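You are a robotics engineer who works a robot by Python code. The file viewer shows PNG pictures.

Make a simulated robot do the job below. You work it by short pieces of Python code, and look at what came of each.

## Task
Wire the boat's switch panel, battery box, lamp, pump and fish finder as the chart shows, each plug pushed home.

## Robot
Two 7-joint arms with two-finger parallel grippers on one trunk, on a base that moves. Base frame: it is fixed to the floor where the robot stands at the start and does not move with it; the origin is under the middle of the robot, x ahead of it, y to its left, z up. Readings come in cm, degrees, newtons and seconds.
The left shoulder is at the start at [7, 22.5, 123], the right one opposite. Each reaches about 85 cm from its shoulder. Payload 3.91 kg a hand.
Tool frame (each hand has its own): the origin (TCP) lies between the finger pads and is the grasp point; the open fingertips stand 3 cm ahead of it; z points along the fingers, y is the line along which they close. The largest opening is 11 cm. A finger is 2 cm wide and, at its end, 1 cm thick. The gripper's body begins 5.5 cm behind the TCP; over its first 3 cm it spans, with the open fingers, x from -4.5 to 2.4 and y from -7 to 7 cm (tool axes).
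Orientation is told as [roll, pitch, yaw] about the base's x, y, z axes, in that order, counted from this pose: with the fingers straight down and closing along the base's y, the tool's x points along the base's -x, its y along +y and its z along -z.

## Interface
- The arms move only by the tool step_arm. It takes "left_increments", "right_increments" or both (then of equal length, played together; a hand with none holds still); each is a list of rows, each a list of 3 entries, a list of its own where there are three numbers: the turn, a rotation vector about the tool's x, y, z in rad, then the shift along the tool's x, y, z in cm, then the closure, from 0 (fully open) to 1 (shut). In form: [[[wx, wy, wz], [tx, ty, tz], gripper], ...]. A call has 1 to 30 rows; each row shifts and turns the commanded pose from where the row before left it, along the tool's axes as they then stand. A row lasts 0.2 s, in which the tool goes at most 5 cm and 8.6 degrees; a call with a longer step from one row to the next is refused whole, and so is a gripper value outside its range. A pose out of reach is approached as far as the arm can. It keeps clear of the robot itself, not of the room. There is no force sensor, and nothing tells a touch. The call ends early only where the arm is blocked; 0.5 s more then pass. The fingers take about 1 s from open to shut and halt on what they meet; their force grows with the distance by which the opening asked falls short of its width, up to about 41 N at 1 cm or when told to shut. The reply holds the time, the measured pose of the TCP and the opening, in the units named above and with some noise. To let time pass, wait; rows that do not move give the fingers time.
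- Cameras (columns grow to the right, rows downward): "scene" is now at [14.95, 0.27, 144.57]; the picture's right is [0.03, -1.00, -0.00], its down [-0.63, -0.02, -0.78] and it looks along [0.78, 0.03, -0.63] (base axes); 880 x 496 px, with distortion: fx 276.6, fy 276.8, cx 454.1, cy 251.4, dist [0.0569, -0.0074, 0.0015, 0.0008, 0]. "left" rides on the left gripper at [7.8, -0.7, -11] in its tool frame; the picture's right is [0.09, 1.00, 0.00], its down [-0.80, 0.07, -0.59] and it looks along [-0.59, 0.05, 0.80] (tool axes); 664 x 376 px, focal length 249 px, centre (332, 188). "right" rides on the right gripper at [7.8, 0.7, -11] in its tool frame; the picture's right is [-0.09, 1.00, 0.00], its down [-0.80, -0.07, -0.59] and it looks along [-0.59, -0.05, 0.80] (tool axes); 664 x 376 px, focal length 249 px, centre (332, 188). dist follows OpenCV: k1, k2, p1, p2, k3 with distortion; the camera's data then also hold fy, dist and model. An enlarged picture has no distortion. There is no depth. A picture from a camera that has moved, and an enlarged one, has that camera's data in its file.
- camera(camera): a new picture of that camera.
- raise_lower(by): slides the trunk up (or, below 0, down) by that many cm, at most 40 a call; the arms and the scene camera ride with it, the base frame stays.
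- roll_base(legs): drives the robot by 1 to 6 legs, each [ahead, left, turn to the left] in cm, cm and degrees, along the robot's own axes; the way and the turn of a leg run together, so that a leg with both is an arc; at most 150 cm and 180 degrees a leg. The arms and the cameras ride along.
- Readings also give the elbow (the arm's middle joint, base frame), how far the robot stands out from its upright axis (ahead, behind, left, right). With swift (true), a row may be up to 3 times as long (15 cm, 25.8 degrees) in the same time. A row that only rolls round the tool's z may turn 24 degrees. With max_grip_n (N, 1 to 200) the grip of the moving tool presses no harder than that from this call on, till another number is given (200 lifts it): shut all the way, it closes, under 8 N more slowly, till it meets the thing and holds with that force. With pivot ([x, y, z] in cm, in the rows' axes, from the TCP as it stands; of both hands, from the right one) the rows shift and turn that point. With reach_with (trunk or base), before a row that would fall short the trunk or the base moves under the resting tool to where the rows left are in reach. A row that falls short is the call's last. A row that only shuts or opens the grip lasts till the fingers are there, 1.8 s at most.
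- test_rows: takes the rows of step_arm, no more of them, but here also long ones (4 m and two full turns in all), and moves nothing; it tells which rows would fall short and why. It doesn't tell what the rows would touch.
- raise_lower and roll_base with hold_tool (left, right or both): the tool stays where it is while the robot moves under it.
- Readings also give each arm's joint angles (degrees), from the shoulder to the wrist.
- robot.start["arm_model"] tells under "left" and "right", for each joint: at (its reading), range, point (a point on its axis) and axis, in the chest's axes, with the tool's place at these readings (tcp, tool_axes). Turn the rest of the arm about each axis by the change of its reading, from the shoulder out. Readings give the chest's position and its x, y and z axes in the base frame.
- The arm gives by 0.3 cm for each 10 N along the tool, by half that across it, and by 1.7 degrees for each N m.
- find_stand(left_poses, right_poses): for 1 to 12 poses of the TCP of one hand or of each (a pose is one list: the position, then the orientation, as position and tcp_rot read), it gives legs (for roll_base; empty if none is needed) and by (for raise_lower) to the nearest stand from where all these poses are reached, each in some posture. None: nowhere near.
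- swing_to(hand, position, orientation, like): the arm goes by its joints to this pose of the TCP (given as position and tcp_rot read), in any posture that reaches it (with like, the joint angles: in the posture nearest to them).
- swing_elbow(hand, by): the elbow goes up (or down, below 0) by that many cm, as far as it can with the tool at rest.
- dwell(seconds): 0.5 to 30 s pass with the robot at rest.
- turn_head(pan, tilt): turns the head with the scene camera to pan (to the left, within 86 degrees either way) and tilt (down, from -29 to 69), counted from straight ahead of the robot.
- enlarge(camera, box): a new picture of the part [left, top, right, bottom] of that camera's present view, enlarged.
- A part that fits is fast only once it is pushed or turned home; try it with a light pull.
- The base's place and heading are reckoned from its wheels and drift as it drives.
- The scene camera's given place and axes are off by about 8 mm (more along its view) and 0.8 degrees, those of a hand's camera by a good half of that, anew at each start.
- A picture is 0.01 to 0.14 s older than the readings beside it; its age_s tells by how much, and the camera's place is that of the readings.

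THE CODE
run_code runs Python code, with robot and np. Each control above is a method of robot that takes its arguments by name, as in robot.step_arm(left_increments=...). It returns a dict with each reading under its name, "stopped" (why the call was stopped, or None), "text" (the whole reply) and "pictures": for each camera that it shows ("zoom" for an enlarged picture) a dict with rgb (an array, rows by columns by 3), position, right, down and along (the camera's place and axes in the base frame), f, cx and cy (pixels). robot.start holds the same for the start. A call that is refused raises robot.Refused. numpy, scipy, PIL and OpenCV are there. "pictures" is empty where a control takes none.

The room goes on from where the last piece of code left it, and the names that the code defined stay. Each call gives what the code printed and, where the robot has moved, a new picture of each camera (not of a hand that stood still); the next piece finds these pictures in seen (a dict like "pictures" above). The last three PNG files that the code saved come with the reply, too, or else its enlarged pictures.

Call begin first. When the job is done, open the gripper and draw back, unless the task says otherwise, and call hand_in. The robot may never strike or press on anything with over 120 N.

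Request:
begin()

```text
The code runs in /workdir/runs/start0.
clock: 0.0
left_position: [53.18, 24.62, 112.95]
left_tcp_rot: [0.0, 0.1, 0.0]
left_finger_gap: 10.99
left_joint angles: [133.1, 34.5, -126.5, 86.3, -83.8, 34.7, 132.4]
left_elbow: [26.52, 37.83, 139.69]
right_position: [33.68, -50.15, 114.81]
right_tcp_rot: [0.0, 0.1, 0.0]
right_finger_gap: 10.97
right_joint angles: [148.2, -5.6, 108.6, 110.8, 54.0, 49.3, 158.1]
right_elbow: [23.49, -21.65, 148.11]
trunk travel left (down, up): [-72.5, 21.5]
robot x, y, heading: [-0.15, -0.08, -0.1]
stands out: [58.4, 26.5, 46.2, 57.2]
chest position: [0.52, -0.07, 123.06]
chest axes: [[1.0, 0.0, -0.0038], [0.0, 1.0, 0.0003], [0.0038, -0.0003, 1.0]]
head pan, tilt: [1.9, 38.8]
at 0 s; pictures: scene, right, left
```

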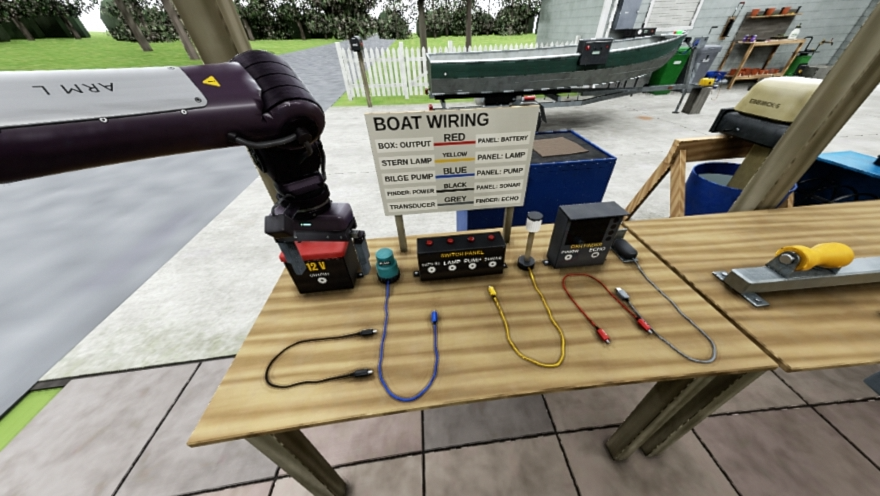

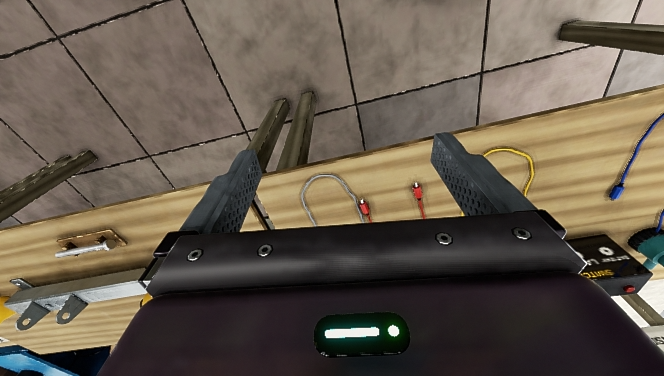

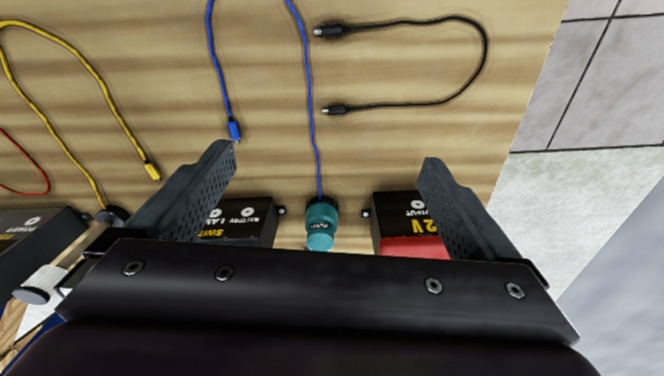

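```python
import json
print(robot.start.keys())
print(robot.start['arm_model'])
for k,p in robot.start['pictures'].items(): print(k,{a:b for a,b in p.items() if a!='rgb'})
from PIL import Image
def zoom(cam,box,name):
    r=robot.enlarge(camera=cam,box=box); p=r['pictures']['zoom']; Image.fromarray(p['rgb']).save(name); return p
z1=zoom('scene',[350,100,560,220],'z1.png')
z2=zoom('scene',[400,200,660,320],'z2.png')
z3=zoom('scene',[240,230,460,410],'z3.png')
print({a:b for a,b in z1.items() if a!='rgb'},z1['rgb'].shape)
```

```text
dict_keys(['stopped', 'text', 'clock', 'left_position', 'left_tcp_rot', 'left_finger_gap', 'left_joint angles', 'left_elbow', 'right_position', 'right_tcp_rot', 'right_finger_gap', 'right_joint angles', 'right_elbow', 'trunk travel left (down, up)', 'robot x, y, heading', 'stands out', 'chest position', 'chest axes', 'head pan, tilt', 'pictures', 'arm_model'])
{'left': {'at': [133.14, 34.45, -126.54, 86.32, -83.77, 34.69, 132.41], 'range': [[-66.0, 170.0], [-23.0, 147.0], [-147.0, 147.0], [2.0, 144.0], [-84.0, 84.0], [-115.0, 115.0], [-172.0, 172.0]], 'point': [[6.53, 15.53, 0.04], [6.53, 22.53, 0.04], [11.92, 27.63, 5.13], [25.99, 38.19, 16.78], [49.21, 21.59, 15.53], [52.13, 24.74, 9.38], [52.17, 24.74, 3.88]], 'axis': [[0.0, -1.0, 0.0003], [-0.6866, 0.0002, 0.727], [-0.5995, -0.5659, -0.566], [0.3068, 0.4907, -0.8155], [-0.5508, -0.6073, -0.5726], [-0.7384, 0.6744, -0.005], [-0.0066, 0.0002, 1.0]], 'slides': [False, False, False, False, False, False, False], 'tcp': [52.26, 24.74, -9.62], 'tool_axes': [[-1.0, 0.0, -0.0066], [0.0, 1.0, -0.0002], [0.0066, -0.0002, -1.0]]}, 'right': {'at': [148.25, -5.62, 108.6, 110.77, 54.0, 49.31, 158.14], 'range': [[-66.0, 170.0], [-23.0, 147.0], [-147.0, 147.0], [2.0, 144.0], [-84.0, 84.0], [-115.0, 115.0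], [-172.0, 172.0]], 'point': [[6.53, -15.47, 0.05], [6.53, -22.47, 0.05], [11.21, -21.58, 7.68], [22.78, -21.41, 25.32], [27.26, -48.02, 15.94], [32.57, -50.14, 11.09], [32.61, -50.14, 5.59]], 'axis': [[0.0, -1.0, 0.0003], [0.8523, -0.0001, -0.523], [0.5205, 0.0981, 0.8482], [0.7915, 0.3173, -0.5224], [0.6003, -0.2428, 0.7621], [0.3722, 0.9282, 0.0026], [0.0065, 0.0002, -1.0]], 'slides': [False, False, False, False, False, False, False], 'tcp': [32.69, -50.13, -7.91], 'tool_axes': [[-1.0, -0.0002, -0.0065], [-0.0002, 1.0, 0.0002], [0.0065, 0.0002, -1.0]]}}
scene {'position': array([ 14.95,   0.27, 144.57]), 'right': array([ 3.300e-02, -9.995e-01, -4.000e-04]), 'down': array([-0.6296, -0.0205, -0.7767]), 'along': array([ 0.7762,  0.0259, -0.6299]), 'f': 276.6, 'cx': 454.1, 'cy': 251.4, 'fy': 276.8, 'dist': array([ 0.0569, -0.0074,  0.0015,  0.0008,  0.    ]), 'model': 'radial', 'age_s': 0.095}
right {'position': array([ 25.72, -49.56, 125.78]), 'right': array([0.0871, 0.9962, 0.001 ]), 'down': array([ 0.8016, -0.0707,  0.5936]), 'along': array([ 0.5914, -0.0509, -0.8048]), 'f': 249.1, 'cx': 332.0, 'cy': 188.0, 'age_s': 0.081}
left {'position': array([ 45.41,  23.93, 124.07]), 'right': array([-0.0894,  0.996 ,  0.0014]), 'down': array([0.8017, 0.0711, 0.5934]), 'along': array([ 0.5909,  0.0542, -0.8049]), 'f': 249.1, 'cx': 332.0, 'cy': 188.0, 'age_s': 0.086}
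{'position': array([ 14.95,   0.27, 144.57]), 'right': array([ 3.300e-02, -9.995e-01, -4.000e-04]), 'down': array([-0.6296, -0.0205, -0.7767]), 'along': array([ 0.7762,  0.0259, -0.6299]), 'f': 1164.5, 'cx': 436.6, 'cy': 628.4, 'age_s': 0.095} (497, 880, 3)
at 0 s; pictures: z1.png, z2.png, z3.png
```

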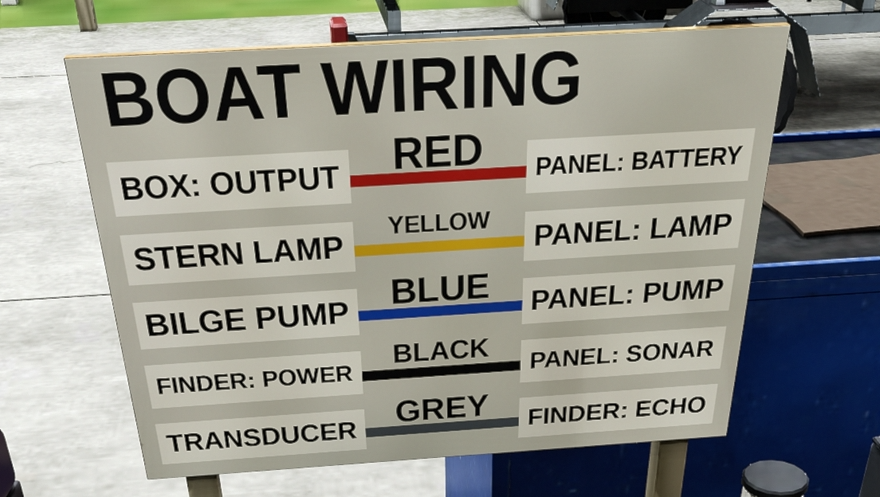

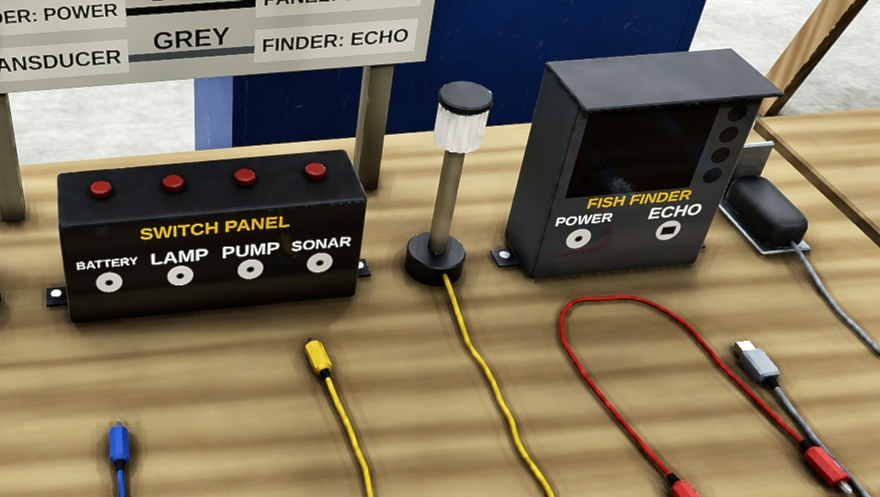

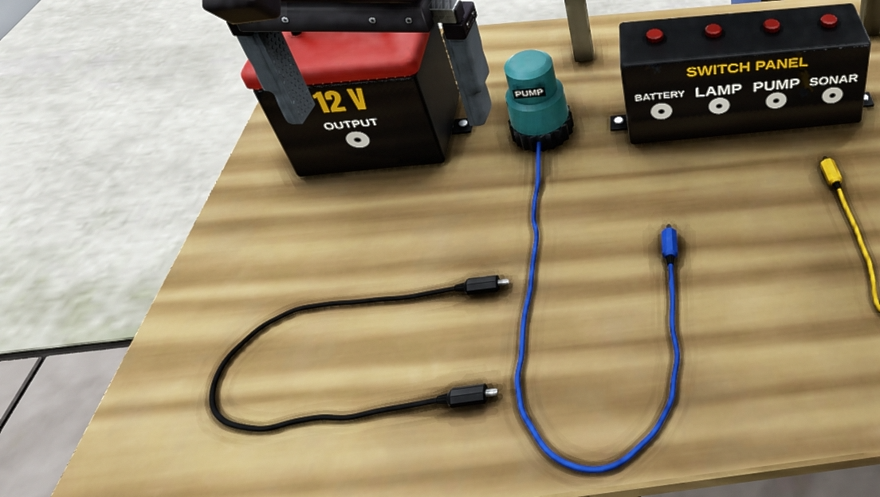

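```python
z4=zoom('scene',[560,265,730,370],'z1.png')
z5=zoom('scene',[410,225,520,290],'z2.png')
z6=zoom('scene',[545,220,655,320],'z3.png')
```

```text
at 0 s; pictures: z1.png, z2.png, z3.png
```

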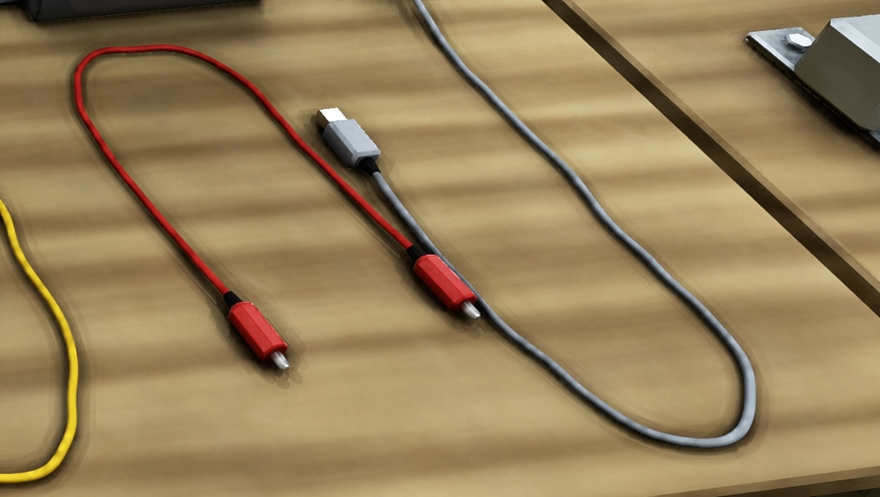

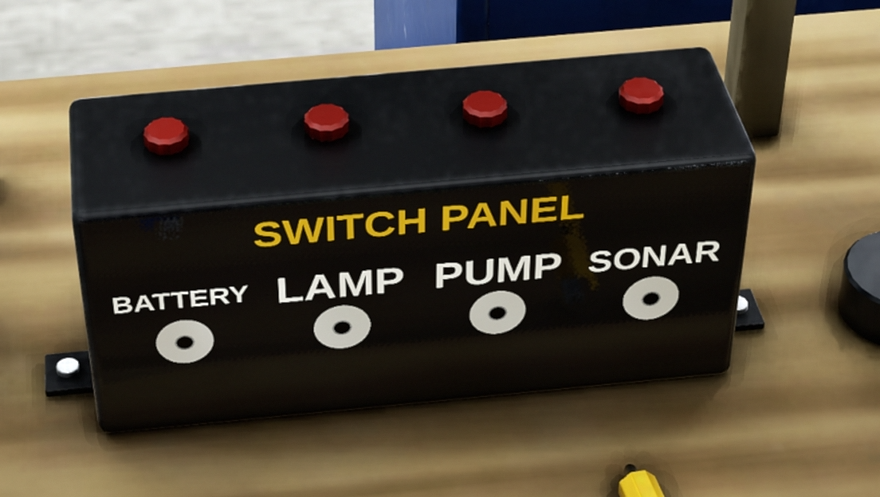

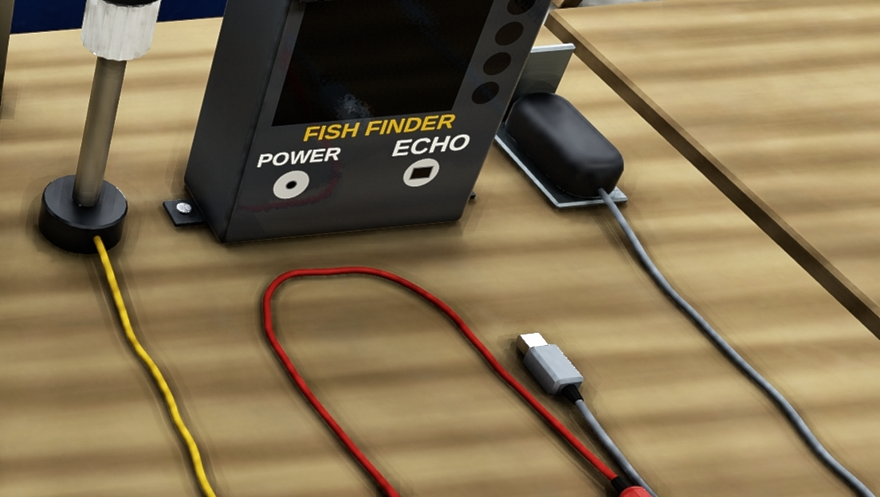

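```python
z7=zoom('left',[290,10,400,130],'z1.png')
z8=zoom('left',[130,100,260,200],'z2.png')
z9=zoom('right',[330,165,440,225],'z3.png')
```

```text
at 0 s; pictures: z1.png, z2.png, z3.png
```

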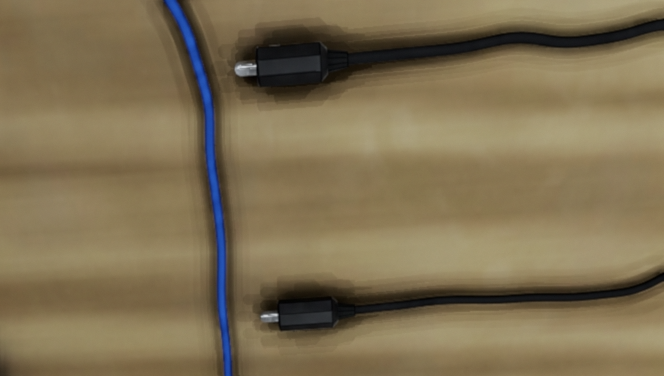

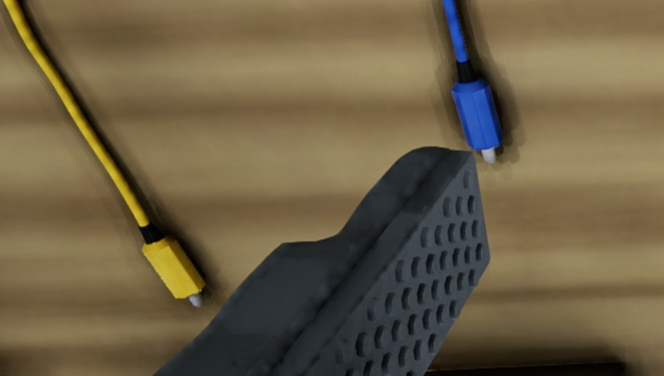

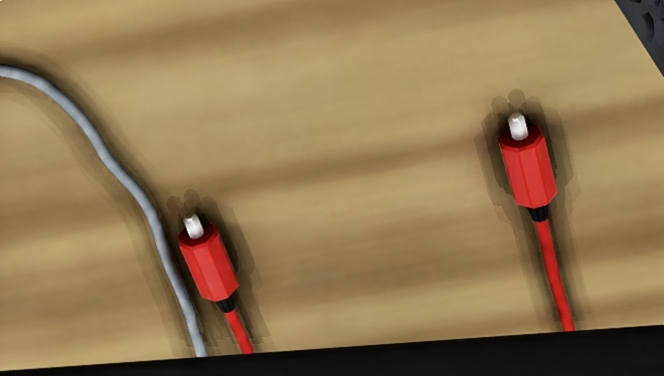

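```python
import cv2
from scipy.spatial.transform import Rotation as Rot
np.set_printoptions(precision=2,suppress=True,linewidth=160)
R0=np.diag([-1.,1,-1])
def rpy2R(r): return Rot.from_euler('xyz',r,degrees=True).as_matrix()@R0
def R2rpy(R): return Rot.from_matrix(R@R0).as_euler('xyz',degrees=True)
def ray(p,u,v):
    if 'dist' in p and p['dist'] is not None:
        K=np.array([[p['f'],0,p['cx']],[0,p['fy'],p['cy']],[0,0,1]])
        x,y=cv2.undistortPoints(np.array([[[u,v]]],float),K,np.array(p['dist']))[0,0]
    else: x,y=(u-p['cx'])/p['f'],(v-p['cy'])/p['f']
    d=np.array(p['along'])+x*np.array(p['right'])+y*np.array(p['down'])
    return np.array(p['position'],float),d/np.linalg.norm(d)
def proj(p,X):
    d=np.array(X,float)-p['position']; c=np.array([d@p['right'],d@p['down'],d@p['along']])
    if 'dist' in p and p['dist'] is not None:
        K=np.array([[p['f'],0,p['cx']],[0,p['fy'],p['cy']],[0,0,1]])
        return cv2.projectPoints(c[None],np.zeros(3),np.zeros(3),K,np.array(p['dist']))[0][0,0]
    return np.array([p['cx']+p['f']*c[0]/c[2],p['cy']+p['f']*c[1]/c[2]])
def tri(*rays):
    A=np.zeros((3,3));b=np.zeros(3)
    for o,d in rays:
        M=np.eye(3)-np.outer(d,d);A+=M;b+=M@o
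    X=np.linalg.solve(A,b)
    return X,np.array([np.linalg.norm(np.cross(X-o,d)) for o,d in rays])
def onz(r,z):
    o,d=r; return o+d*(z-o[2])/d[2]
S=robot.start['pictures']
print('black1 tip',tri(ray(z3,510,282),ray(z7,260,318)))
print('black2 tip',tri(ray(z3,498,392),ray(z7,235,69)))
print('blue',tri(ray(z3,670,242),ray(z8,477,115)))
print('yellow',tri(ray(z3,831,171),ray(z8,175,268)))
print('red1',tri(ray(z4,257,331),ray(z9,527,168)))
print('red2',tri(ray(z4,444,281),ray(z9,208,263)))
print('batt sock',tri(ray(z5,185,342),ray(S['left'],247,212)))
print('lamp sock',tri(ray(z5,342,327),ray(S['left'],216,213)))
print('output sock',tri(ray(z3,357,140),ray(S['left'],418,205)))
print('power sock',tri(ray(z6,291,185),ray(S['left'],32,221)))
```

```text
black1 tip (array([61.95, 23.71, 76.74]), array([0.21, 0.21]))
black2 tip (array([49.14, 21.48, 78.53]), array([0.05, 0.05]))
blue (array([65.84,  7.4 , 79.41]), array([0.51, 0.51]))
yellow (array([75.57, -9.79, 80.54]), array([0.67, 0.67]))
red1 (array([ 57.48, -34.87,  85.2 ]), array([0.41, 0.41]))
red2 (array([ 60.43, -45.68,  85.76]), array([0.3, 0.3]))
batt sock (array([81.22,  9.55, 84.27]), array([1.01, 1.01]))
lamp sock (array([82.14,  2.99, 84.34]), array([0.91, 0.91]))
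output sock (array([90.49, 53.78, 67.78]), array([0.26, 0.26]))
power sock (array([ 86.71, -34.92,  85.8 ]), array([0.68, 0.68]))
at 0 s; pictures: none, as the robot has not moved
```

```python
for nm,(u,v) in dict(FL=(188,444),FR=(778,366),BR=(622,222),BLish=(300,243)).items(): print(nm,onz(ray(S['scene'],u,v),80))
r=robot.turn_head(pan=0,tilt=69)
print(r['text'])
print(r.keys())
```

```text
FL [33.91 52.5  80.  ]
FR [ 54.45 -74.58  80.  ]
BR [116.32 -66.34  80.  ]
BLish [97.74 61.53 80.  ]
clock: 1.4
left_position: [53.19, 24.61, 112.96]
left_tcp_rot: [0.0, 0.1, 0.0]
left_finger_gap: 10.99
left_joint angles: [133.1, 34.4, -126.5, 86.2, -83.8, 34.8, 132.3]
left_elbow: [26.62, 37.95, 139.77]
right_position: [33.71, -50.18, 114.84]
right_tcp_rot: [0.1, 0.1, 0.0]
right_finger_gap: 10.97
right_joint angles: [148.3, -5.5, 108.6, 110.6, 54.0, 49.4, 158.2]
right_elbow: [23.19, -21.33, 148.38]
trunk travel left (down, up): [-72.5, 21.5]
robot x, y, heading: [-0.15, -0.08, -0.1]
stands out: [58.4, 26.5, 46.2, 57.2]
chest position: [0.52, -0.07, 123.06]
chest axes: [[1.0, 0.0, -0.0038], [0.0, 1.0, 0.0002], [0.0038, -0.0002, 1.0]]
head pan, tilt: [0.0, 68.8]
dict_keys(['stopped', 'text', 'clock', 'left_position', 'left_tcp_rot', 'left_finger_gap', 'left_joint angles', 'left_elbow', 'right_position', 'right_tcp_rot', 'right_finger_gap', 'right_joint angles', 'right_elbow', 'trunk travel left (down, up)', 'robot x, y, heading', 'stands out', 'chest position', 'chest axes', 'head pan, tilt', 'pictures'])
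at 1 s; pictures: scene
```

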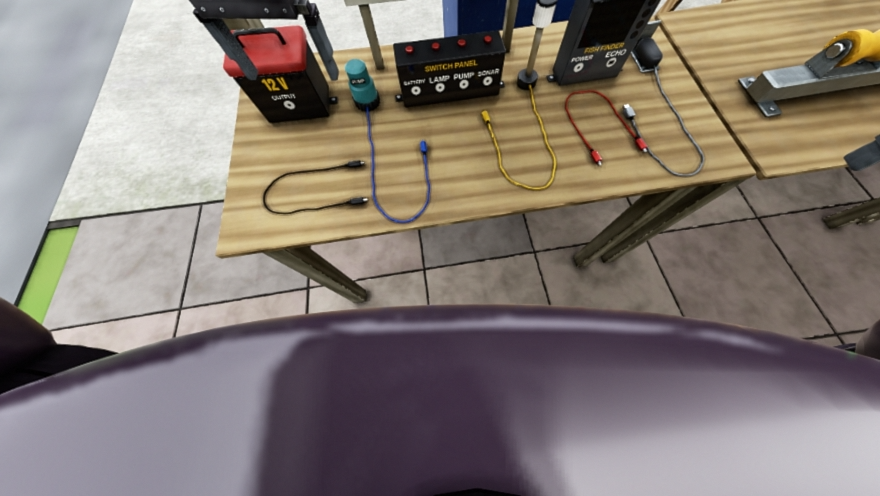

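```python
LAST={}
def upd(r):
    global LAST
    LAST=r
    if r.get('stopped'): print('STOPPED:',r['stopped'])
    return r
def pose(h,r=None):
    r=r or LAST
    return np.array(r[h+'_position'],float),rpy2R(r[h+'_tcp_rot'])
def show(r=None):
    r=r or LAST
    for h in('left','right'): print(h,r[h+'_position'],r[h+'_tcp_rot'],'gap',r[h+'_finger_gap'],'q',r[h+'_joint angles'],'elbow',r[h+'_elbow'])
    print('base',r['robot x, y, heading'],'chest',r['chest position'],'t',r['clock'])
upd(robot.turn_head(pan=0,tilt=48))
upd(robot.roll_base(legs=[[0,0,9.2],[11,-12,0]]))
print(LAST['text'])
```

```text
clock: 5.3
left_position: [61.09, 22.92, 112.93]
left_tcp_rot: [0.1, 0.2, 9.3]
left_finger_gap: 10.99
left_joint angles: [133.1, 34.4, -126.5, 86.3, -83.9, 34.7, 132.4]
left_elbow: [32.62, 31.99, 139.6]
right_position: [53.86, -53.99, 114.61]
right_tcp_rot: [0.2, 0.2, 9.3]
right_finger_gap: 10.97
right_joint angles: [148.2, -5.6, 108.6, 110.8, 54.0, 49.4, 158.2]
right_elbow: [38.83, -27.43, 148.02]
trunk travel left (down, up): [-72.5, 21.5]
robot x, y, heading: [12.6, -9.7, 9.0]
stands out: [58.5, 26.5, 46.1, 57.3]
chest position: [13.19, -9.97, 122.93]
chest axes: [[0.9871, 0.16, -0.0044], [-0.16, 0.9871, 0.0008], [0.0045, -0.0001, 1.0]]
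head pan, tilt: [0.0, 47.9]
at 5 s; pictures: scene, right, left
```

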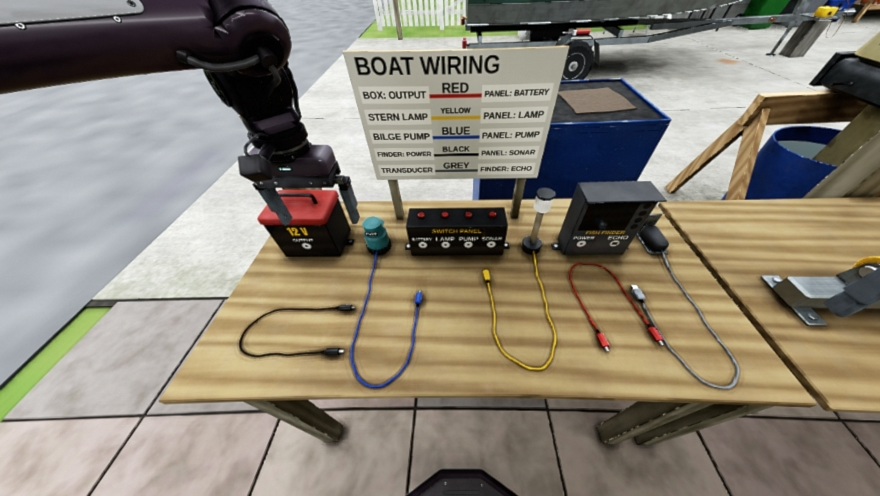

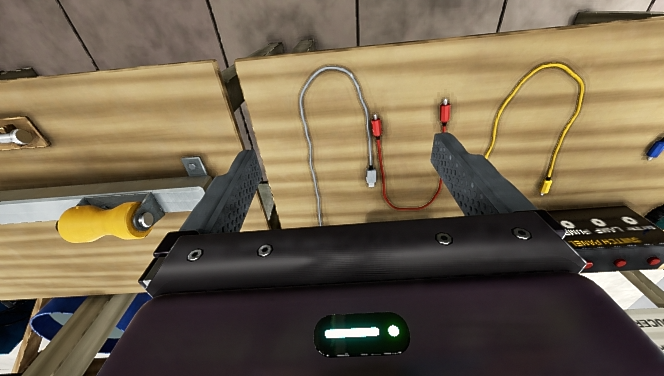

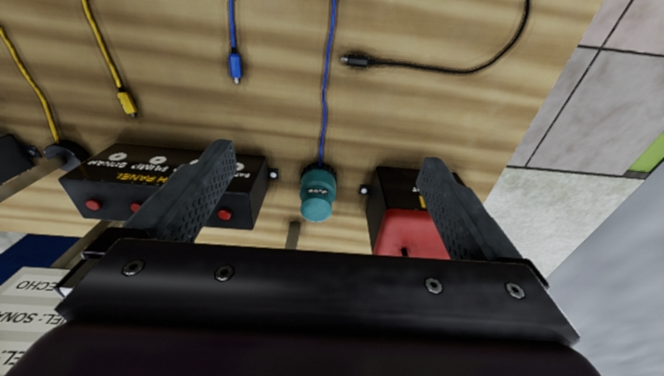

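```python
from scipy.optimize import least_squares
AM=robot.start['arm_model']
TYAW=9.0; TO=np.array([12.6,-9.7,0]); RT=Rot.from_euler('z',TYAW,degrees=True).as_matrix()
def T2W(p): return RT@np.array(p,float)+TO
def W2T(p): return RT.T@(np.array(p,float)-TO)
def RTt(tilt,yaw=0,roll=0): return RT@rpy2R([roll,-tilt,yaw])
def fk(h,q,allp=False):
    m=AM[h]; R=np.eye(3); t=np.zeros(3); pts=[]
    for i in range(7):
        a=np.array(m['axis'][i]); a=a/np.linalg.norm(a); p=np.array(m['point'][i])
        pts.append(R@p+t)
        Ri=Rot.from_rotvec(a*np.radians(q[i]-m['at'][i])).as_matrix()
        t=R@(p-Ri@p)+t; R=R@Ri
    P=R@np.array(m['tcp'])+t; Rt=R@np.array(m['tool_axes']).T
    return (P,Rt,np.array(pts)) if allp else (P,Rt)
def chest(r=None):
    r=r or LAST
    return np.array(r['chest position']),np.array(r['chest axes']).T
def fkw(h,q,r=None):
    c,Rc=chest(r); P,Rt,pts=fk(h,q,True); return Rc@P+c,Rc@Rt,pts@Rc.T+c
for h in('left','right'):
    P,Rt,pts=fkw(h,LAST[h+'_joint angles']); print(P,R2rpy(Rt),pts[3])
def ik(h,P,R,q0,dz=0,dxy=(0,0),wc=0.02):
    c,Rc=chest(); c=c+RT@np.array([dxy[0],dxy[1],dz]); Pc=Rc.T@(P-c); Rr=Rc.T@R
    rg=np.array(AM[h]['range']); mid=rg.mean(1); half=(rg[:,1]-rg[:,0])/2
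    def f(q):
        p,Rt=fk(h,q)
        return np.r_[(p-Pc),30*Rot.from_matrix(Rt@Rr.T).as_rotvec(),wc*((q-mid)/half)**3*5]
    s=least_squares(f,np.clip(q0,rg[:,0]+.5,rg[:,1]-.5),bounds=(rg[:,0],rg[:,1]),max_nfev=60)
    return s.x,np.linalg.norm(s.fun[:6]),np.min(np.minimum(s.x-rg[:,0],rg[:,1]-s.x))
sc=seen['scene']
for nm,(u,v,z) in dict(out=(306,245,84.5),bat=(423,244,84.5),son=(491,244,84.5),pow=(581,243,84.5),echo=(615,243,84.5),blk1=(346,307,81),blk2=(333,351,81),blue=(419,298,81),yel=(487,275,81),red1=(603,341,81),red2=(655,335,81),grey=(637,294,81),FL=(160,402,80),FR=(822,409,80)).items(): print(nm,W2T(onz(ray(sc,u,v),z)))
for h,Y in (('left',37),('left',9),('left',-10),('right',9),('right',-10),('right',-34),('right',-43)):
  for dz in (0,-10):
    q,e,mg=ik(h,T2W([66,Y,87]),RTt(25),LAST[h+'_joint angles'],dz); print(h,Y,dz,q.round(0),round(e,2),round(mg))
```

```text
[ 60.74  22.8  113.09] [ 0.1  -0.03  9.23] [ 32.83  31.86 139.62]
[ 53.39 -54.21 114.79] [0.13 0.02 9.13] [ 39.24 -27.47 148.12]
out [69.04 42.48 84.5 ]
bat [69.55  9.08 84.5 ]
son [ 69.62 -10.73  84.5 ]
pow [ 70.11 -36.63  84.5 ]
echo [ 70.14 -46.13  84.5 ]
blk1 [50.85 27.35 81.  ]
blk2 [39.67 27.19 81.  ]
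blue [53.45  9.13 81.  ]
yel [61.   -9.22 81.  ]
red1 [ 42.37 -34.3   81.  ]
red2 [ 44.11 -46.56  81.  ]
grey [ 55.24 -47.45  81.  ]
FL [30.57 58.25 80.  ]
FR [ 30.44 -70.96  80.  ]
left 37 0 [ 79.  48. -95.  63. -51.  -7. 103.] 0.0 33
left 37 -10 [ 90.  51. -94.  69. -62.  -6. 107.] 0.0 22
left 9 0 [ 76.  18. -89.  62. -60. -26. 126.] 0.0 24
left 9 -10 [ 92.  19. -97.  69. -68. -14. 138.] 0.0 16
left -10 0 [ 66. -16. -57.  26. -46. -53.  95.] 0.01 7
left -10 -10 [ 86. -19. -81.  24. -70. -27. 126.] 0.0 4
right 9 0 [100. -23. 147.  79.  55. -25. 172.] 30.4 0
right 9 -10 [113. -23. 147.  87.  61. -20. 172.] 30.97 0
right -10 0 [109. -19. 147.  91.  48. -19. 172.] 19.91 0
right -10 -10 [123. -21. 147.  99.  51. -12. 172.] 19.71 0
right -34 0 [110.   1. 147.  82.  38.  -2. 172.] 8.79 0
right -34 -10 [124.  -0. 147.  88.  37.   7. 172.] 7.75 0
right -43 0 [108.  10. 147.  72.  36.   4. 172.] 5.84 0
right -43 -10 [121.   9. 147.  78.  34.  14. 172.] 4.31 0
at 5 s; pictures: none, as the robot has not moved
```

```python
rng=np.random.default_rng(0)
def ikm(h,P,R,n=8,dz=0,dxy=(0,0)):
    rg=np.array(AM[h]['range']); out=[]
    for i in range(n):
        q0=rng.uniform(rg[:,0],rg[:,1])*0.8 if i else np.array([70,30,-70,70,-40,-10,90.])
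        q,e,mg=ik(h,P,R,q0,dz,dxy)
        if e<0.1 and not any(np.abs(q-o[0]).max()<10 for o in out): out.append((q,mg))
    return sorted(out,key=lambda a:-a[1])
for h,X,Y,tl,yw in (('left',66,42,25,0),('left',66,9,25,0),('right',66,-4,25,0),('right',66,-11,25,0),('right',66,-46,25,0),('right',43,-35,25,180),('right',43,-35,0,180),('left',40,27,25,-90),('left',53,9,25,0)):
    print(h,X,Y,tl,yw)
    for q,mg in ikm(h,T2W([X,Y,85]),RTt(tl,yw),dz=-5)[:3]: print('   ',q.round(0),round(mg),W2T(fkw(h,q)[2][3]).round(0))
```

```text
left 66 42 25 0
    [ 38.  16.  22.  62. -46. -76.  20.] 38 [ 26.  31. 102.]
    [ 75.  51. -82.  59. -57.  -8.  93.] 27 [ 27.  44. 118.]
    [ 43.  31.  -1.  55. -66. -57.  52.] 18 [ 26.  38. 106.]
left 66 9 25 0
    [ 40.   4. -20.  69. -47. -78.  65.] 27 [ 28.  24. 101.]
    [ 50.  10. -33.  63. -66. -66.  91.] 18 [ 31.  26. 105.]
    [ 72.  19. -75.  63. -67. -34. 121.] 17 [ 35.  30. 115.]
right 66 -4 25 0
    [ 41.  -1. -25.  67. -36. -80.  60.] 22 [ 28. -21. 102.]
    [ 60.   8. -51.  56. -67. -56. 107.] 17 [ 34. -25. 109.]
    [ 66.   9. -62.  56. -68. -47. 115.] 16 [ 35. -26. 112.]
right 66 -11 25 0
    [ 39.   4. -17.  71. -47. -79.  62.] 27 [ 27. -24. 101.]
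    [ 44.   8. -23.  67. -60. -73.  79.] 24 [ 29. -26. 103.]
    [ 74.  22. -79.  65. -66. -31. 123.] 18 [ 35. -32. 115.]
right 66 -46 25 0
    [ 40.  19.  24.  58. -46. -75.  16.] 38 [ 26. -33. 103.]
    [ 76.  52. -82.  54. -57.  -5.  89.] 27 [ 27. -45. 118.]
    [ 42.  26.  15.  53. -58. -67.  33.] 26 [ 26. -37. 104.]
right 43 -35 25 180
    [109. -12. 136.  88.  56.  44.  18.] 11 [ 36. -18. 131.]
    [ 109.   41. -141.   84.  -76.   34.  -58.] 6 [ 30. -42. 129.]
right 43 -35 0 180
    [-49. 128.  20. 110. -49.  12. -43.] 17 [ 23. -46. 134.]
    [ 101.   68. -115.  106.  -74.   -1.  -53.] 10 [ 20. -50. 124.]
    [120. -14. 141. 110.  41.  15.   2.] 6 [ 33. -16. 136.]
left 40 27 25 -90
    [-45. 120.  13. 115. -32.  23.  47.] 21 [ 19.  48. 133.]
    [ 76.  77. -91. 111. -64.  13.  34.] 20 [ 15.  51. 121.]
left 53 9 25 0
    [ 13.   7. -28. 106.  12. -92.  17.] 23 [15. 25. 94.]
    [ 14.   8. -31. 105.  24. -92.   8.] 23 [16. 25. 94.]
    [ 84.  31. -99.  99. -69. -30. 155.] 15 [ 34.  36. 120.]
at 5 s; pictures: none, as the robot has not moved
```

```python
from scipy.spatial.transform import Slerp
GR={'left':0.0,'right':0.0}
def mkrows(P0,Ra,P1,Rb,g,n):
    rv=Rot.from_matrix(Ra.T@Rb).as_rotvec(); rows=[]; Rc=Ra.copy()
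    for i in range(n):
        rows.append([(rv/n).tolist(),(Rc.T@(P1-P0)/n).tolist(),float(g)]); Rc=Rc@Rot.from_rotvec(rv/n).as_matrix()
    return rows
def nrows(P0,Ra,P1,Rb,v,w):
    return max(1,int(np.ceil(max(np.linalg.norm(P1-P0)/v,np.degrees(Rot.from_matrix(Ra.T@Rb).magnitude())/w))))
def move(v=2.5,w=6,test=False,**kw):
    # kw: left=(P_T or None,R or None), right=...
    extra={k:kw.pop(k) for k in list(kw) if k not in('left','right')}
    tg={}
    for h,(P,R) in kw.items():
        P0,Ra=pose(h); tg[h]=(P0,Ra,P0 if P is None else T2W(P),Ra if R is None else R)
    n=max(nrows(*t,v,w) for t in tg.values())
    rows={h:mkrows(*t,GR[h],n) for h,t in tg.items()}
    if test:
        m=min(n,30); print(robot.test_rows(**{h+'_increments':mkrows(*t,GR[h],m) for h,t in tg.items()})['text']); return
    for i in range(0,n,30):
        r=upd(robot.step_arm(**{h+'_increments':rw[i:i+30] for h,rw in rows.items()},**extra))
        if r['stopped']: break
    for h,t in tg.items():
        P,R=pose(h); e=np.linalg.norm(P-t[2]); a=np.degrees(Rot.from_matrix(R.T@t[3]).magnitude())
        if e>0.3 or a>1: print('OFF',h,W2T(P)-W2T(t[2]),a)
    return r
def st():
    for h in('left','right'):
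        P,R=pose(h); print(h,'T',W2T(P),'rpy',R2rpy(RT.T@R).round(1),'gap',LAST[h+'_finger_gap'],'q',np.round(LAST[h+'_joint angles']),'elb',W2T(LAST[h+'_elbow']).round(0))
    print('chest',LAST['chest position'],'base',LAST['robot x, y, heading'],'t',LAST['clock'])
q,e,mg=ik('right',T2W([42,-35,110]),RTt(25),np.array([80,40,-85,90,-55,-15,110.])); print(q,e,mg)
r=upd(robot.swing_to(hand='right',position=T2W([42,-35,110]).tolist(),orientation=R2rpy(RTt(25)).tolist(),like=q.tolist()))
st()
move(left=([45,25,108],RTt(25)),test=True)
```

```text
[ 168.82   82.87 -147.    129.1   -84.      2.25  133.45] 0.4708684829156026 1.4210854715202004e-14
Traceback (most recent call last):
  File "code9", line 32, in <module>
    r=upd(robot.swing_to(hand='right',position=T2W([42,-35,110]).tolist(),orientation=R2rpy(RTt(25)).tolist(),like=q.tolist()))
          ~~~~~~~~~~~~~~^^^^^^^^^^^^^^^^^^^^^^^^^^^^^^^^^^^^^^^^^^^^^^^^^^^^^^^^^^^^^^^^^^^^^^^^^^^^^^^^^^^^^^^^^^^^^^^^^^^^^^
Refused: it found no way there; nothing moved
at 5 s; pictures: scene
```

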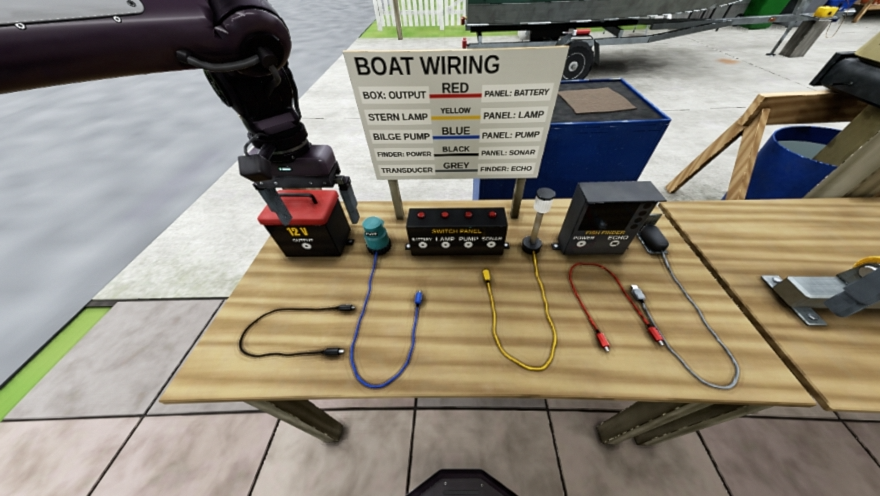

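```python
upd(robot.raise_lower(by=12)); st()
for P,tl in (([52,-45,108],25),([50,-50,110],30),([55,-40,110],30)):
    print(P,tl)
    for q,mg in ikm('right',T2W(P),RTt(tl),n=10)[:5]: print('   ',q.round(0),round(mg),W2T(fkw('right',q)[2][3]).round(0))
```

```text
left T [ 53.07  24.58 124.95] rpy [-0.   0.2  0.3] gap 10.99 q [ 133.   34. -127.   86.  -84.   35.  132.] elb [ 26.  38. 151.]
right T [ 33.88 -50.33 126.71] rpy [0.2 0.2 0.3] gap 10.97 q [148.  -6. 109. 110.  54.  50. 158.] elb [ 23. -22. 160.]
chest [13.19, -9.8, 134.63] base [12.59, -9.69, 9.0] t 7.3
[52, -45, 108] 25
    [ 75.  82. -78.  98. -63.  -9. 104.] 21 [ 13. -52. 134.]
    [ 36.  77. -32.  97. -71. -15.  99.] 13 [ 13. -52. 130.]
    [  22.    3.   32.  103.   17. -103.  -48.] 12 [ 20. -25. 108.]
    [  21.    5.   28.  103.   27. -104.  -54.] 11 [ 20. -26. 108.]
    [  99.  -13.  104.   96.   74.  -18. -172.] 0 [ 37. -18. 139.]
[50, -50, 110] 30
    [  0. 102. -14. 102. -45.   2. 104.] 39 [  9. -52. 140.]
    [ 15.  95. -23. 100. -52.  -2. 100.] 32 [  9. -53. 137.]
    [-16.  84.  19.  99. -63.  -8.  93.] 21 [  8. -53. 132.]
    [131.  12. 132. 102.  44.   2. 160.] 12 [ 30. -30. 153.]
    [  29.   -1.   48.  104.   -1. -103.  -47.] 12 [ 23. -24. 109.]
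[55, -40, 110] 30
    [ 80.  78. -81. 102. -61. -14. 110.] 23 [ 16. -51. 133.]
    [ 22.  -0.  25. 106.  17. -99. -42.] 16 [ 20. -23. 108.]
    [  22.    3.   20.  105.   33. -100.  -52.] 15 [ 20. -25. 108.]
    [ 46.  73. -40. 100. -70. -20. 105.] 14 [ 16. -51. 129.]
at 7 s; pictures: scene, right, left
```

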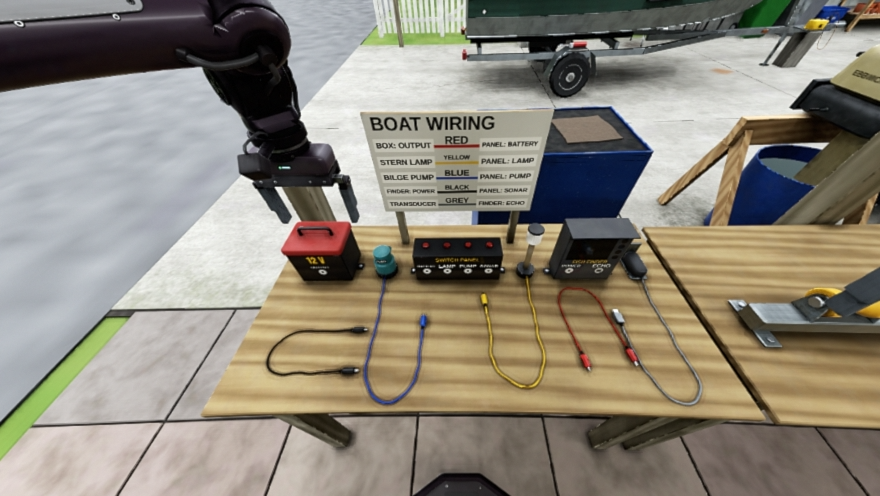

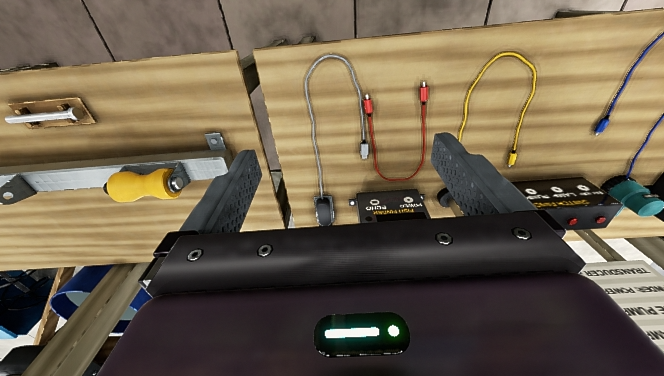

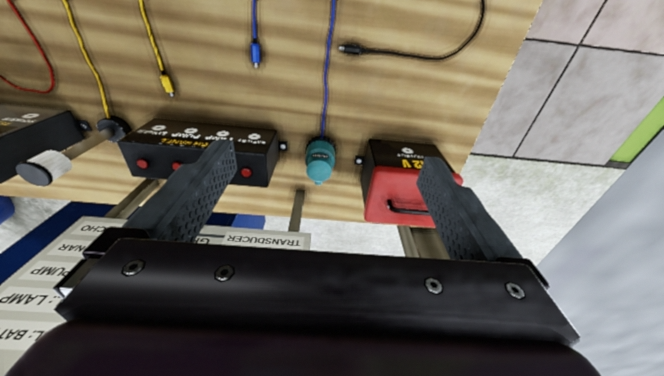

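```python
ok=False
for P,tl,q0 in (([50,-50,114],25,[75,82,-78,98,-63,-9,104]),([50,-50,114],30,[15,95,-23,100,-52,-2,100]),([55,-45,114],35,[22,3,32,103,17,-103,-48])):
    q,e,mg=ik('right',T2W(P),RTt(tl),np.array(q0,float),wc=0.005); print(q,e,mg)
    try:
        upd(robot.swing_to(hand='right',position=T2W(P).tolist(),orientation=R2rpy(RTt(tl)).tolist(),like=q.tolist())); ok=True; break
    except robot.Refused as ex: print(ex)
st()
```

```text
[ 81.25  87.51 -74.51  95.61 -71.97  -3.22  97.59] 3.4896837585505544e-05 12.032773546881614
left T [ 53.14  24.57 124.98] rpy [0.1 0.1 0.3] gap 10.99 q [ 133.   35. -127.   87.  -83.   34.  133.] elb [ 26.  38. 152.]
right T [ 50.05 -49.95 113.98] rpy [  0.1 -25.2   0.1] gap 10.97 q [ 54.  88. -48.  97. -71.  -4.  98.] elb [ 10. -53. 135.]
chest [13.18, -10.0, 135.48] base [12.59, -9.69, 9.0] t 18.1
at 18 s; pictures: scene, right
```

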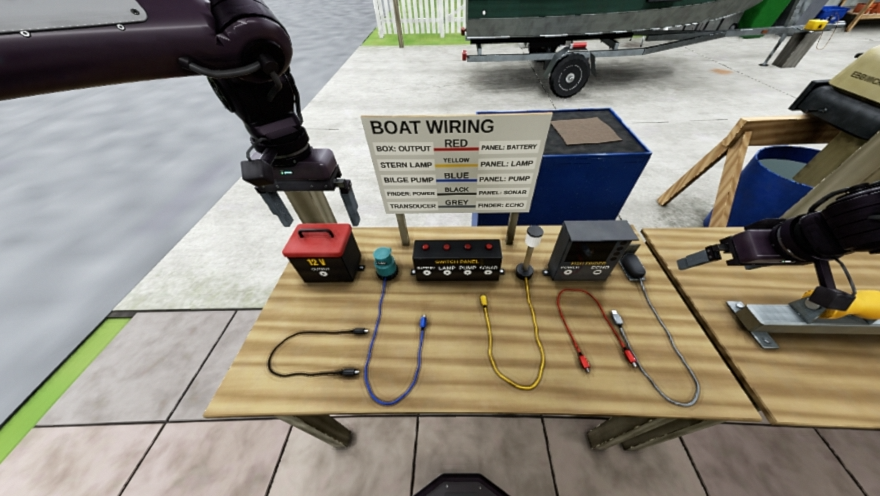

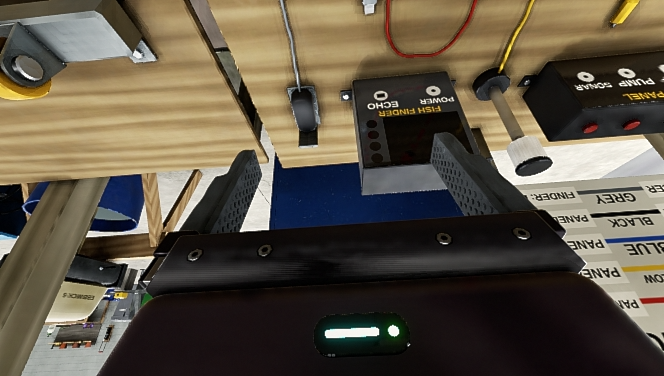

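```python
move(left=([50,28,110],RTt(20)),right=([50,-38,108],RTt(20)),v=3); st()
upd(robot.raise_lower(by=-8)); st()
```

```text
left T [ 49.87  28.11 109.88] rpy [ -0.1 -19.9   0. ] gap 10.99 q [ 116.   63. -122.  115.  -64.   -8.  139.] elb [ 21.  48. 141.]
right T [ 49.83 -37.97 107.84] rpy [  0.  -19.8   0.1] gap 10.97 q [ 52.  75. -51. 106. -76. -17. 114.] elb [ 15. -51. 131.]
chest [13.08, -9.88, 135.38] base [12.59, -9.69, 9.0] t 20.3
left T [ 49.89  28.18 101.9 ] rpy [ -0.1 -20.    0. ] gap 10.99 q [ 115.   63. -121.  114.  -64.   -9.  139.] elb [ 21.  48. 133.]
right T [ 49.82 -38.1   99.91] rpy [  0.  -19.8   0.1] gap 10.97 q [ 53.  75. -51. 106. -76. -17. 114.] elb [ 15. -51. 123.]
chest [12.95, -9.96, 127.43] base [12.59, -9.69, 9.0] t 21.8
at 22 s; pictures: scene, right, left
```

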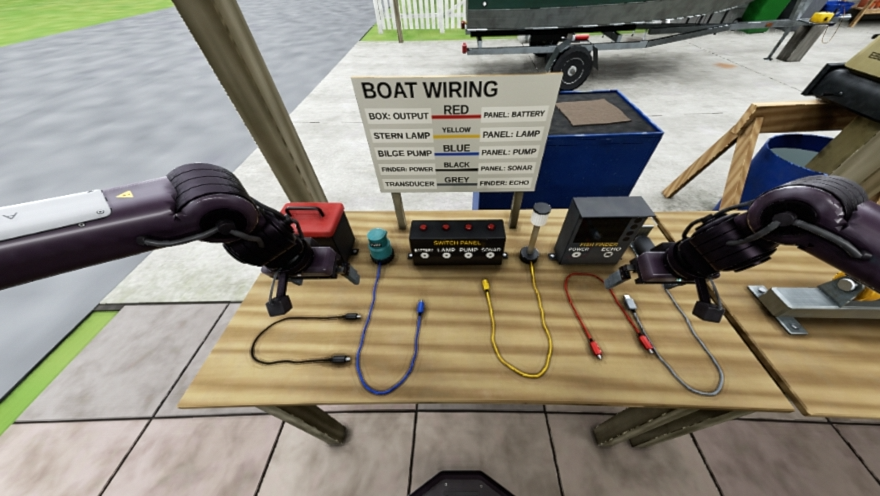

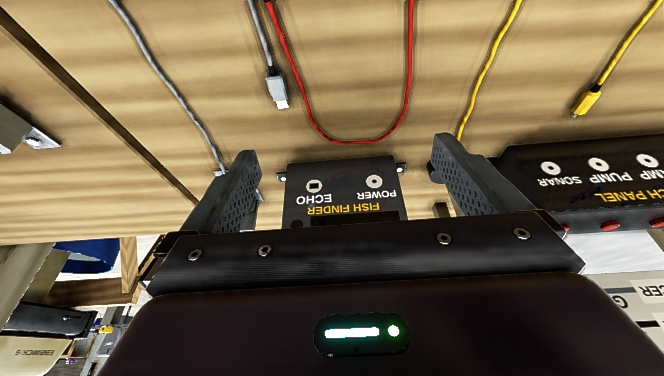

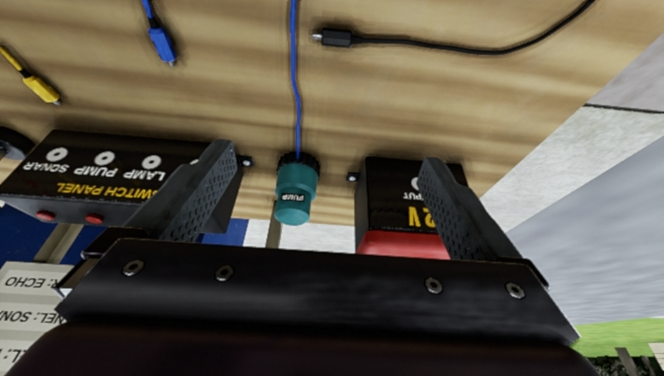

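```python
A=[]
for i in range(6):
    r=robot.camera(camera='right'); p=r['pictures']['right']; A.append(np.r_[p['position'],p['along']*100,r.get('right_position',[0,0,0]),r.get('right_tcp_rot',[0,0,0])])
print(np.array(A)); print(r['text']); print(repr(p['along'].tolist()),p['position'].tolist())
z=zoom('right',[290,160,400,222],'z1.png'); print({a:b for a,b in z.items() if a!='rgb'},z['rgb'].shape)
z=zoom('right',[225,55,335,117],'z2.png')
z=zoom('left',[60,130,170,192],'z3.png')
```

```text
[[ 56.81 -40.52 107.48  82.82   7.78 -55.5    0.     0.     0.     0.     0.     0.  ]
 [ 56.81 -40.52 107.48  82.82   7.78 -55.5    0.     0.     0.     0.     0.     0.  ]
 [ 56.81 -40.52 107.48  82.82   7.78 -55.5    0.     0.     0.     0.     0.     0.  ]
 [ 56.81 -40.52 107.48  82.82   7.78 -55.5    0.     0.     0.     0.     0.     0.  ]
 [ 56.81 -40.52 107.48  82.82   7.78 -55.5    0.     0.     0.     0.     0.     0.  ]
 [ 56.81 -40.52 107.48  82.82   7.78 -55.5    0.     0.     0.     0.     0.     0.  ]]
taken
[0.8282, 0.0778, -0.555] [56.81, -40.52, 107.48]
{'position': array([ 56.81, -40.52, 107.48]), 'right': array([-0.07,  1.  ,  0.03]), 'down': array([0.56, 0.02, 0.83]), 'along': array([ 0.83,  0.08, -0.56]), 'f': 1503.7, 'cx': 253.5, 'cy': 169.9, 'age_s': 0.078} (376, 664, 3)
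at 22 s; pictures: z1.png, z2.png, z3.png
```

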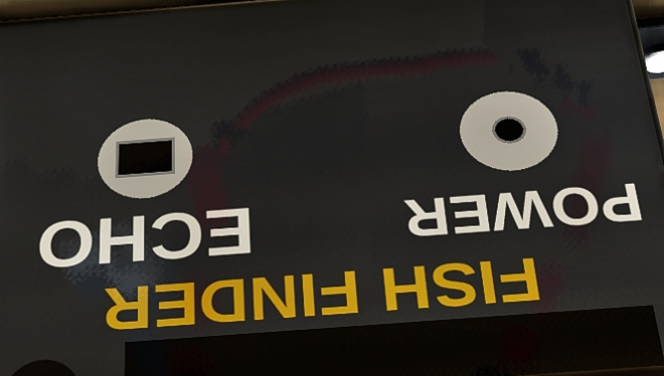

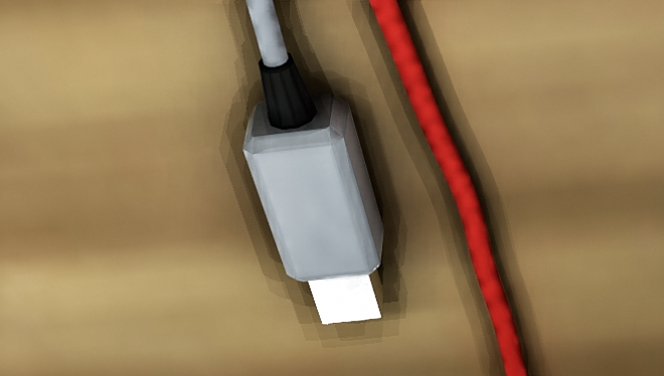

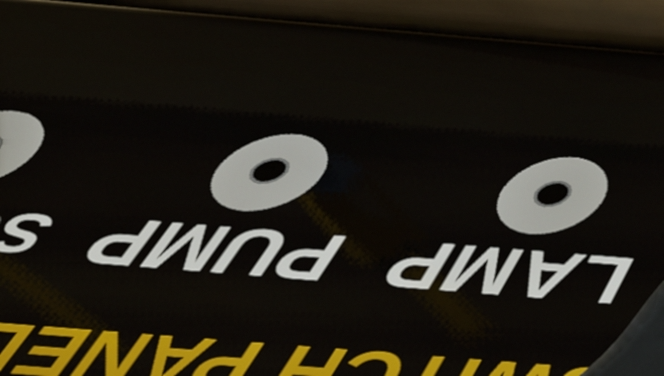

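```python
SOCK={'out':[69.0,42.5,84.5],'bat':[69.5,9.1,84.5],'lamp':[69.5,2.5,84.5],'pump':[69.5,-4.1,84.5],'son':[69.6,-10.7,84.5],'pow':[70.1,-36.6,84.5],'echo':[70.1,-46.1,84.5]}
SOCK={k:np.array(v) for k,v in SOCK.items()}
CAL={c:np.zeros(6) for c in('left','right','scene')}  # true cam = given cam * (rotvec, shift) in camera axes
def campose(p): return np.array(p['position'],float),np.array([p['right'],p['down'],p['along']],float).T
def corr(p,cam,cal=None):
    c=CAL[cam] if cal is None else cal
    o,M=campose(p); o2=o+M@c[3:]; M2=M@Rot.from_rotvec(c[:3]).as_matrix()
    q=dict(p); q.update(position=o2,right=M2[:,0],down=M2[:,1],along=M2[:,2]); return q
def pic(cam): return robot.camera(camera=cam)['pictures'][cam]
def zoomat(cam,PT,size=7,p=None,name=None,minw=None):
    p=p or pic(cam); pc=corr(p,cam); X=T2W(PT); d=(X-pc['position'])@pc['along']
    if d<3: return None
    u,v=proj(pc,X); H,W=p['rgb'].shape[:2]
    if not(4<u<W-4 and 4<v<H-4): return None
    w=min(W,max(minw or W/6,size*p['f']/d)); h=w*H/W
    l=np.clip(u-w/2,0,W-w); t=np.clip(v-h/2,0,H-h)
    z=robot.enlarge(camera=cam,box=[int(l),int(t),int(l+w),int(t+h)])['pictures']['zoom']
    if name: Image.fromarray(z['rgb']).save(name)
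    return z
def findring(z,cam,PT,tol=2.0):
    zc=corr(z,cam); X=T2W(PT); uv=proj(zc,X); d=(X-zc['position'])@zc['along']; s=z['f']/d
    im=cv2.GaussianBlur(z['rgb'],(3,3),0).astype(int); g=im.min(2); sat=im.max(2)-g
    m=((g>95)&(sat<50)).astype(np.uint8)
    cs,hi=cv2.findContours(m,cv2.RETR_CCOMP,cv2.CHAIN_APPROX_NONE); best=None
    for i,c in enumerate(cs):
        if hi[0][i][3]!=-1 or len(c)<30 or hi[0][i][2]==-1: continue
        e=cv2.fitEllipse(c); a,b=sorted(e[1])
        if not(1.5*s<b<4*s): continue
        t=np.radians(e[2]); P=(c[:,0,:]-e[0])@np.array([[np.cos(t),-np.sin(t)],[np.sin(t),np.cos(t)]])
        dev=np.abs(np.hypot(P[:,0]/e[1][0]*2,P[:,1]/e[1][1]*2)-1).max()*a/2
        if dev>2.5: continue
        dist=np.hypot(*(np.array(e[0])-uv))/s
        if dist>tol: continue
        j=hi[0][i][2]; hs=[]
        while j!=-1: hs.append(cs[j]); j=hi[0][j][0]
        hc=max(hs,key=cv2.contourArea); M=cv2.moments(hc)
        if M['m00']==0: continue
        hu=np.array([M['m10'],M['m01']])/M['m00']
        if best is None or dist<best['dist']: best=dict(dist=dist,e=e,uv=np.array(e[0])+.5,hole=hu+.5,dia=b/s,cont=c[:,0,:]+.5)
    return best
OBS=[]
def survey(cam,names=None,tol=2.5):
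    p=pic(cam); out=[]
    for k in names or SOCK:
        z=zoomat(cam,SOCK[k],9,p)
        if z is None: continue
        b=findring(z,cam,SOCK[k],tol)
        if b is None: continue
        zz={a:c for a,c in z.items() if a!='rgb'}
        OBS.append(dict(cam=cam,k=k,z=zz,uv=b['uv'],hole=b['hole'],cont=b['cont'],t=LAST['clock'])); out.append((k,round(b['dist'],2),round(b['dia'],2)))
    print(cam,out)
import time
t=time.time()
for c in('scene','left','right'): survey(c,tol=3)
print(time.time()-t)
```

```text
scene [('bat', np.float64(0.3), np.float64(2.39)), ('lamp', np.float64(0.25), np.float64(2.39)), ('pump', np.float64(0.21), np.float64(2.39)), ('son', np.float64(0.24), np.float64(2.42)), ('pow', np.float64(0.33), np.float64(2.61)), ('echo', np.float64(0.24), np.float64(2.7))]
left [('lamp', np.float64(2.23), np.float64(2.89)), ('pump', np.float64(2.35), np.float64(3.06)), ('son', np.float64(2.52), np.float64(3.24))]
right []
21.804462671279907
at 22 s; pictures: 051_zoom.png, 052_zoom.png, 053_zoom.png
```

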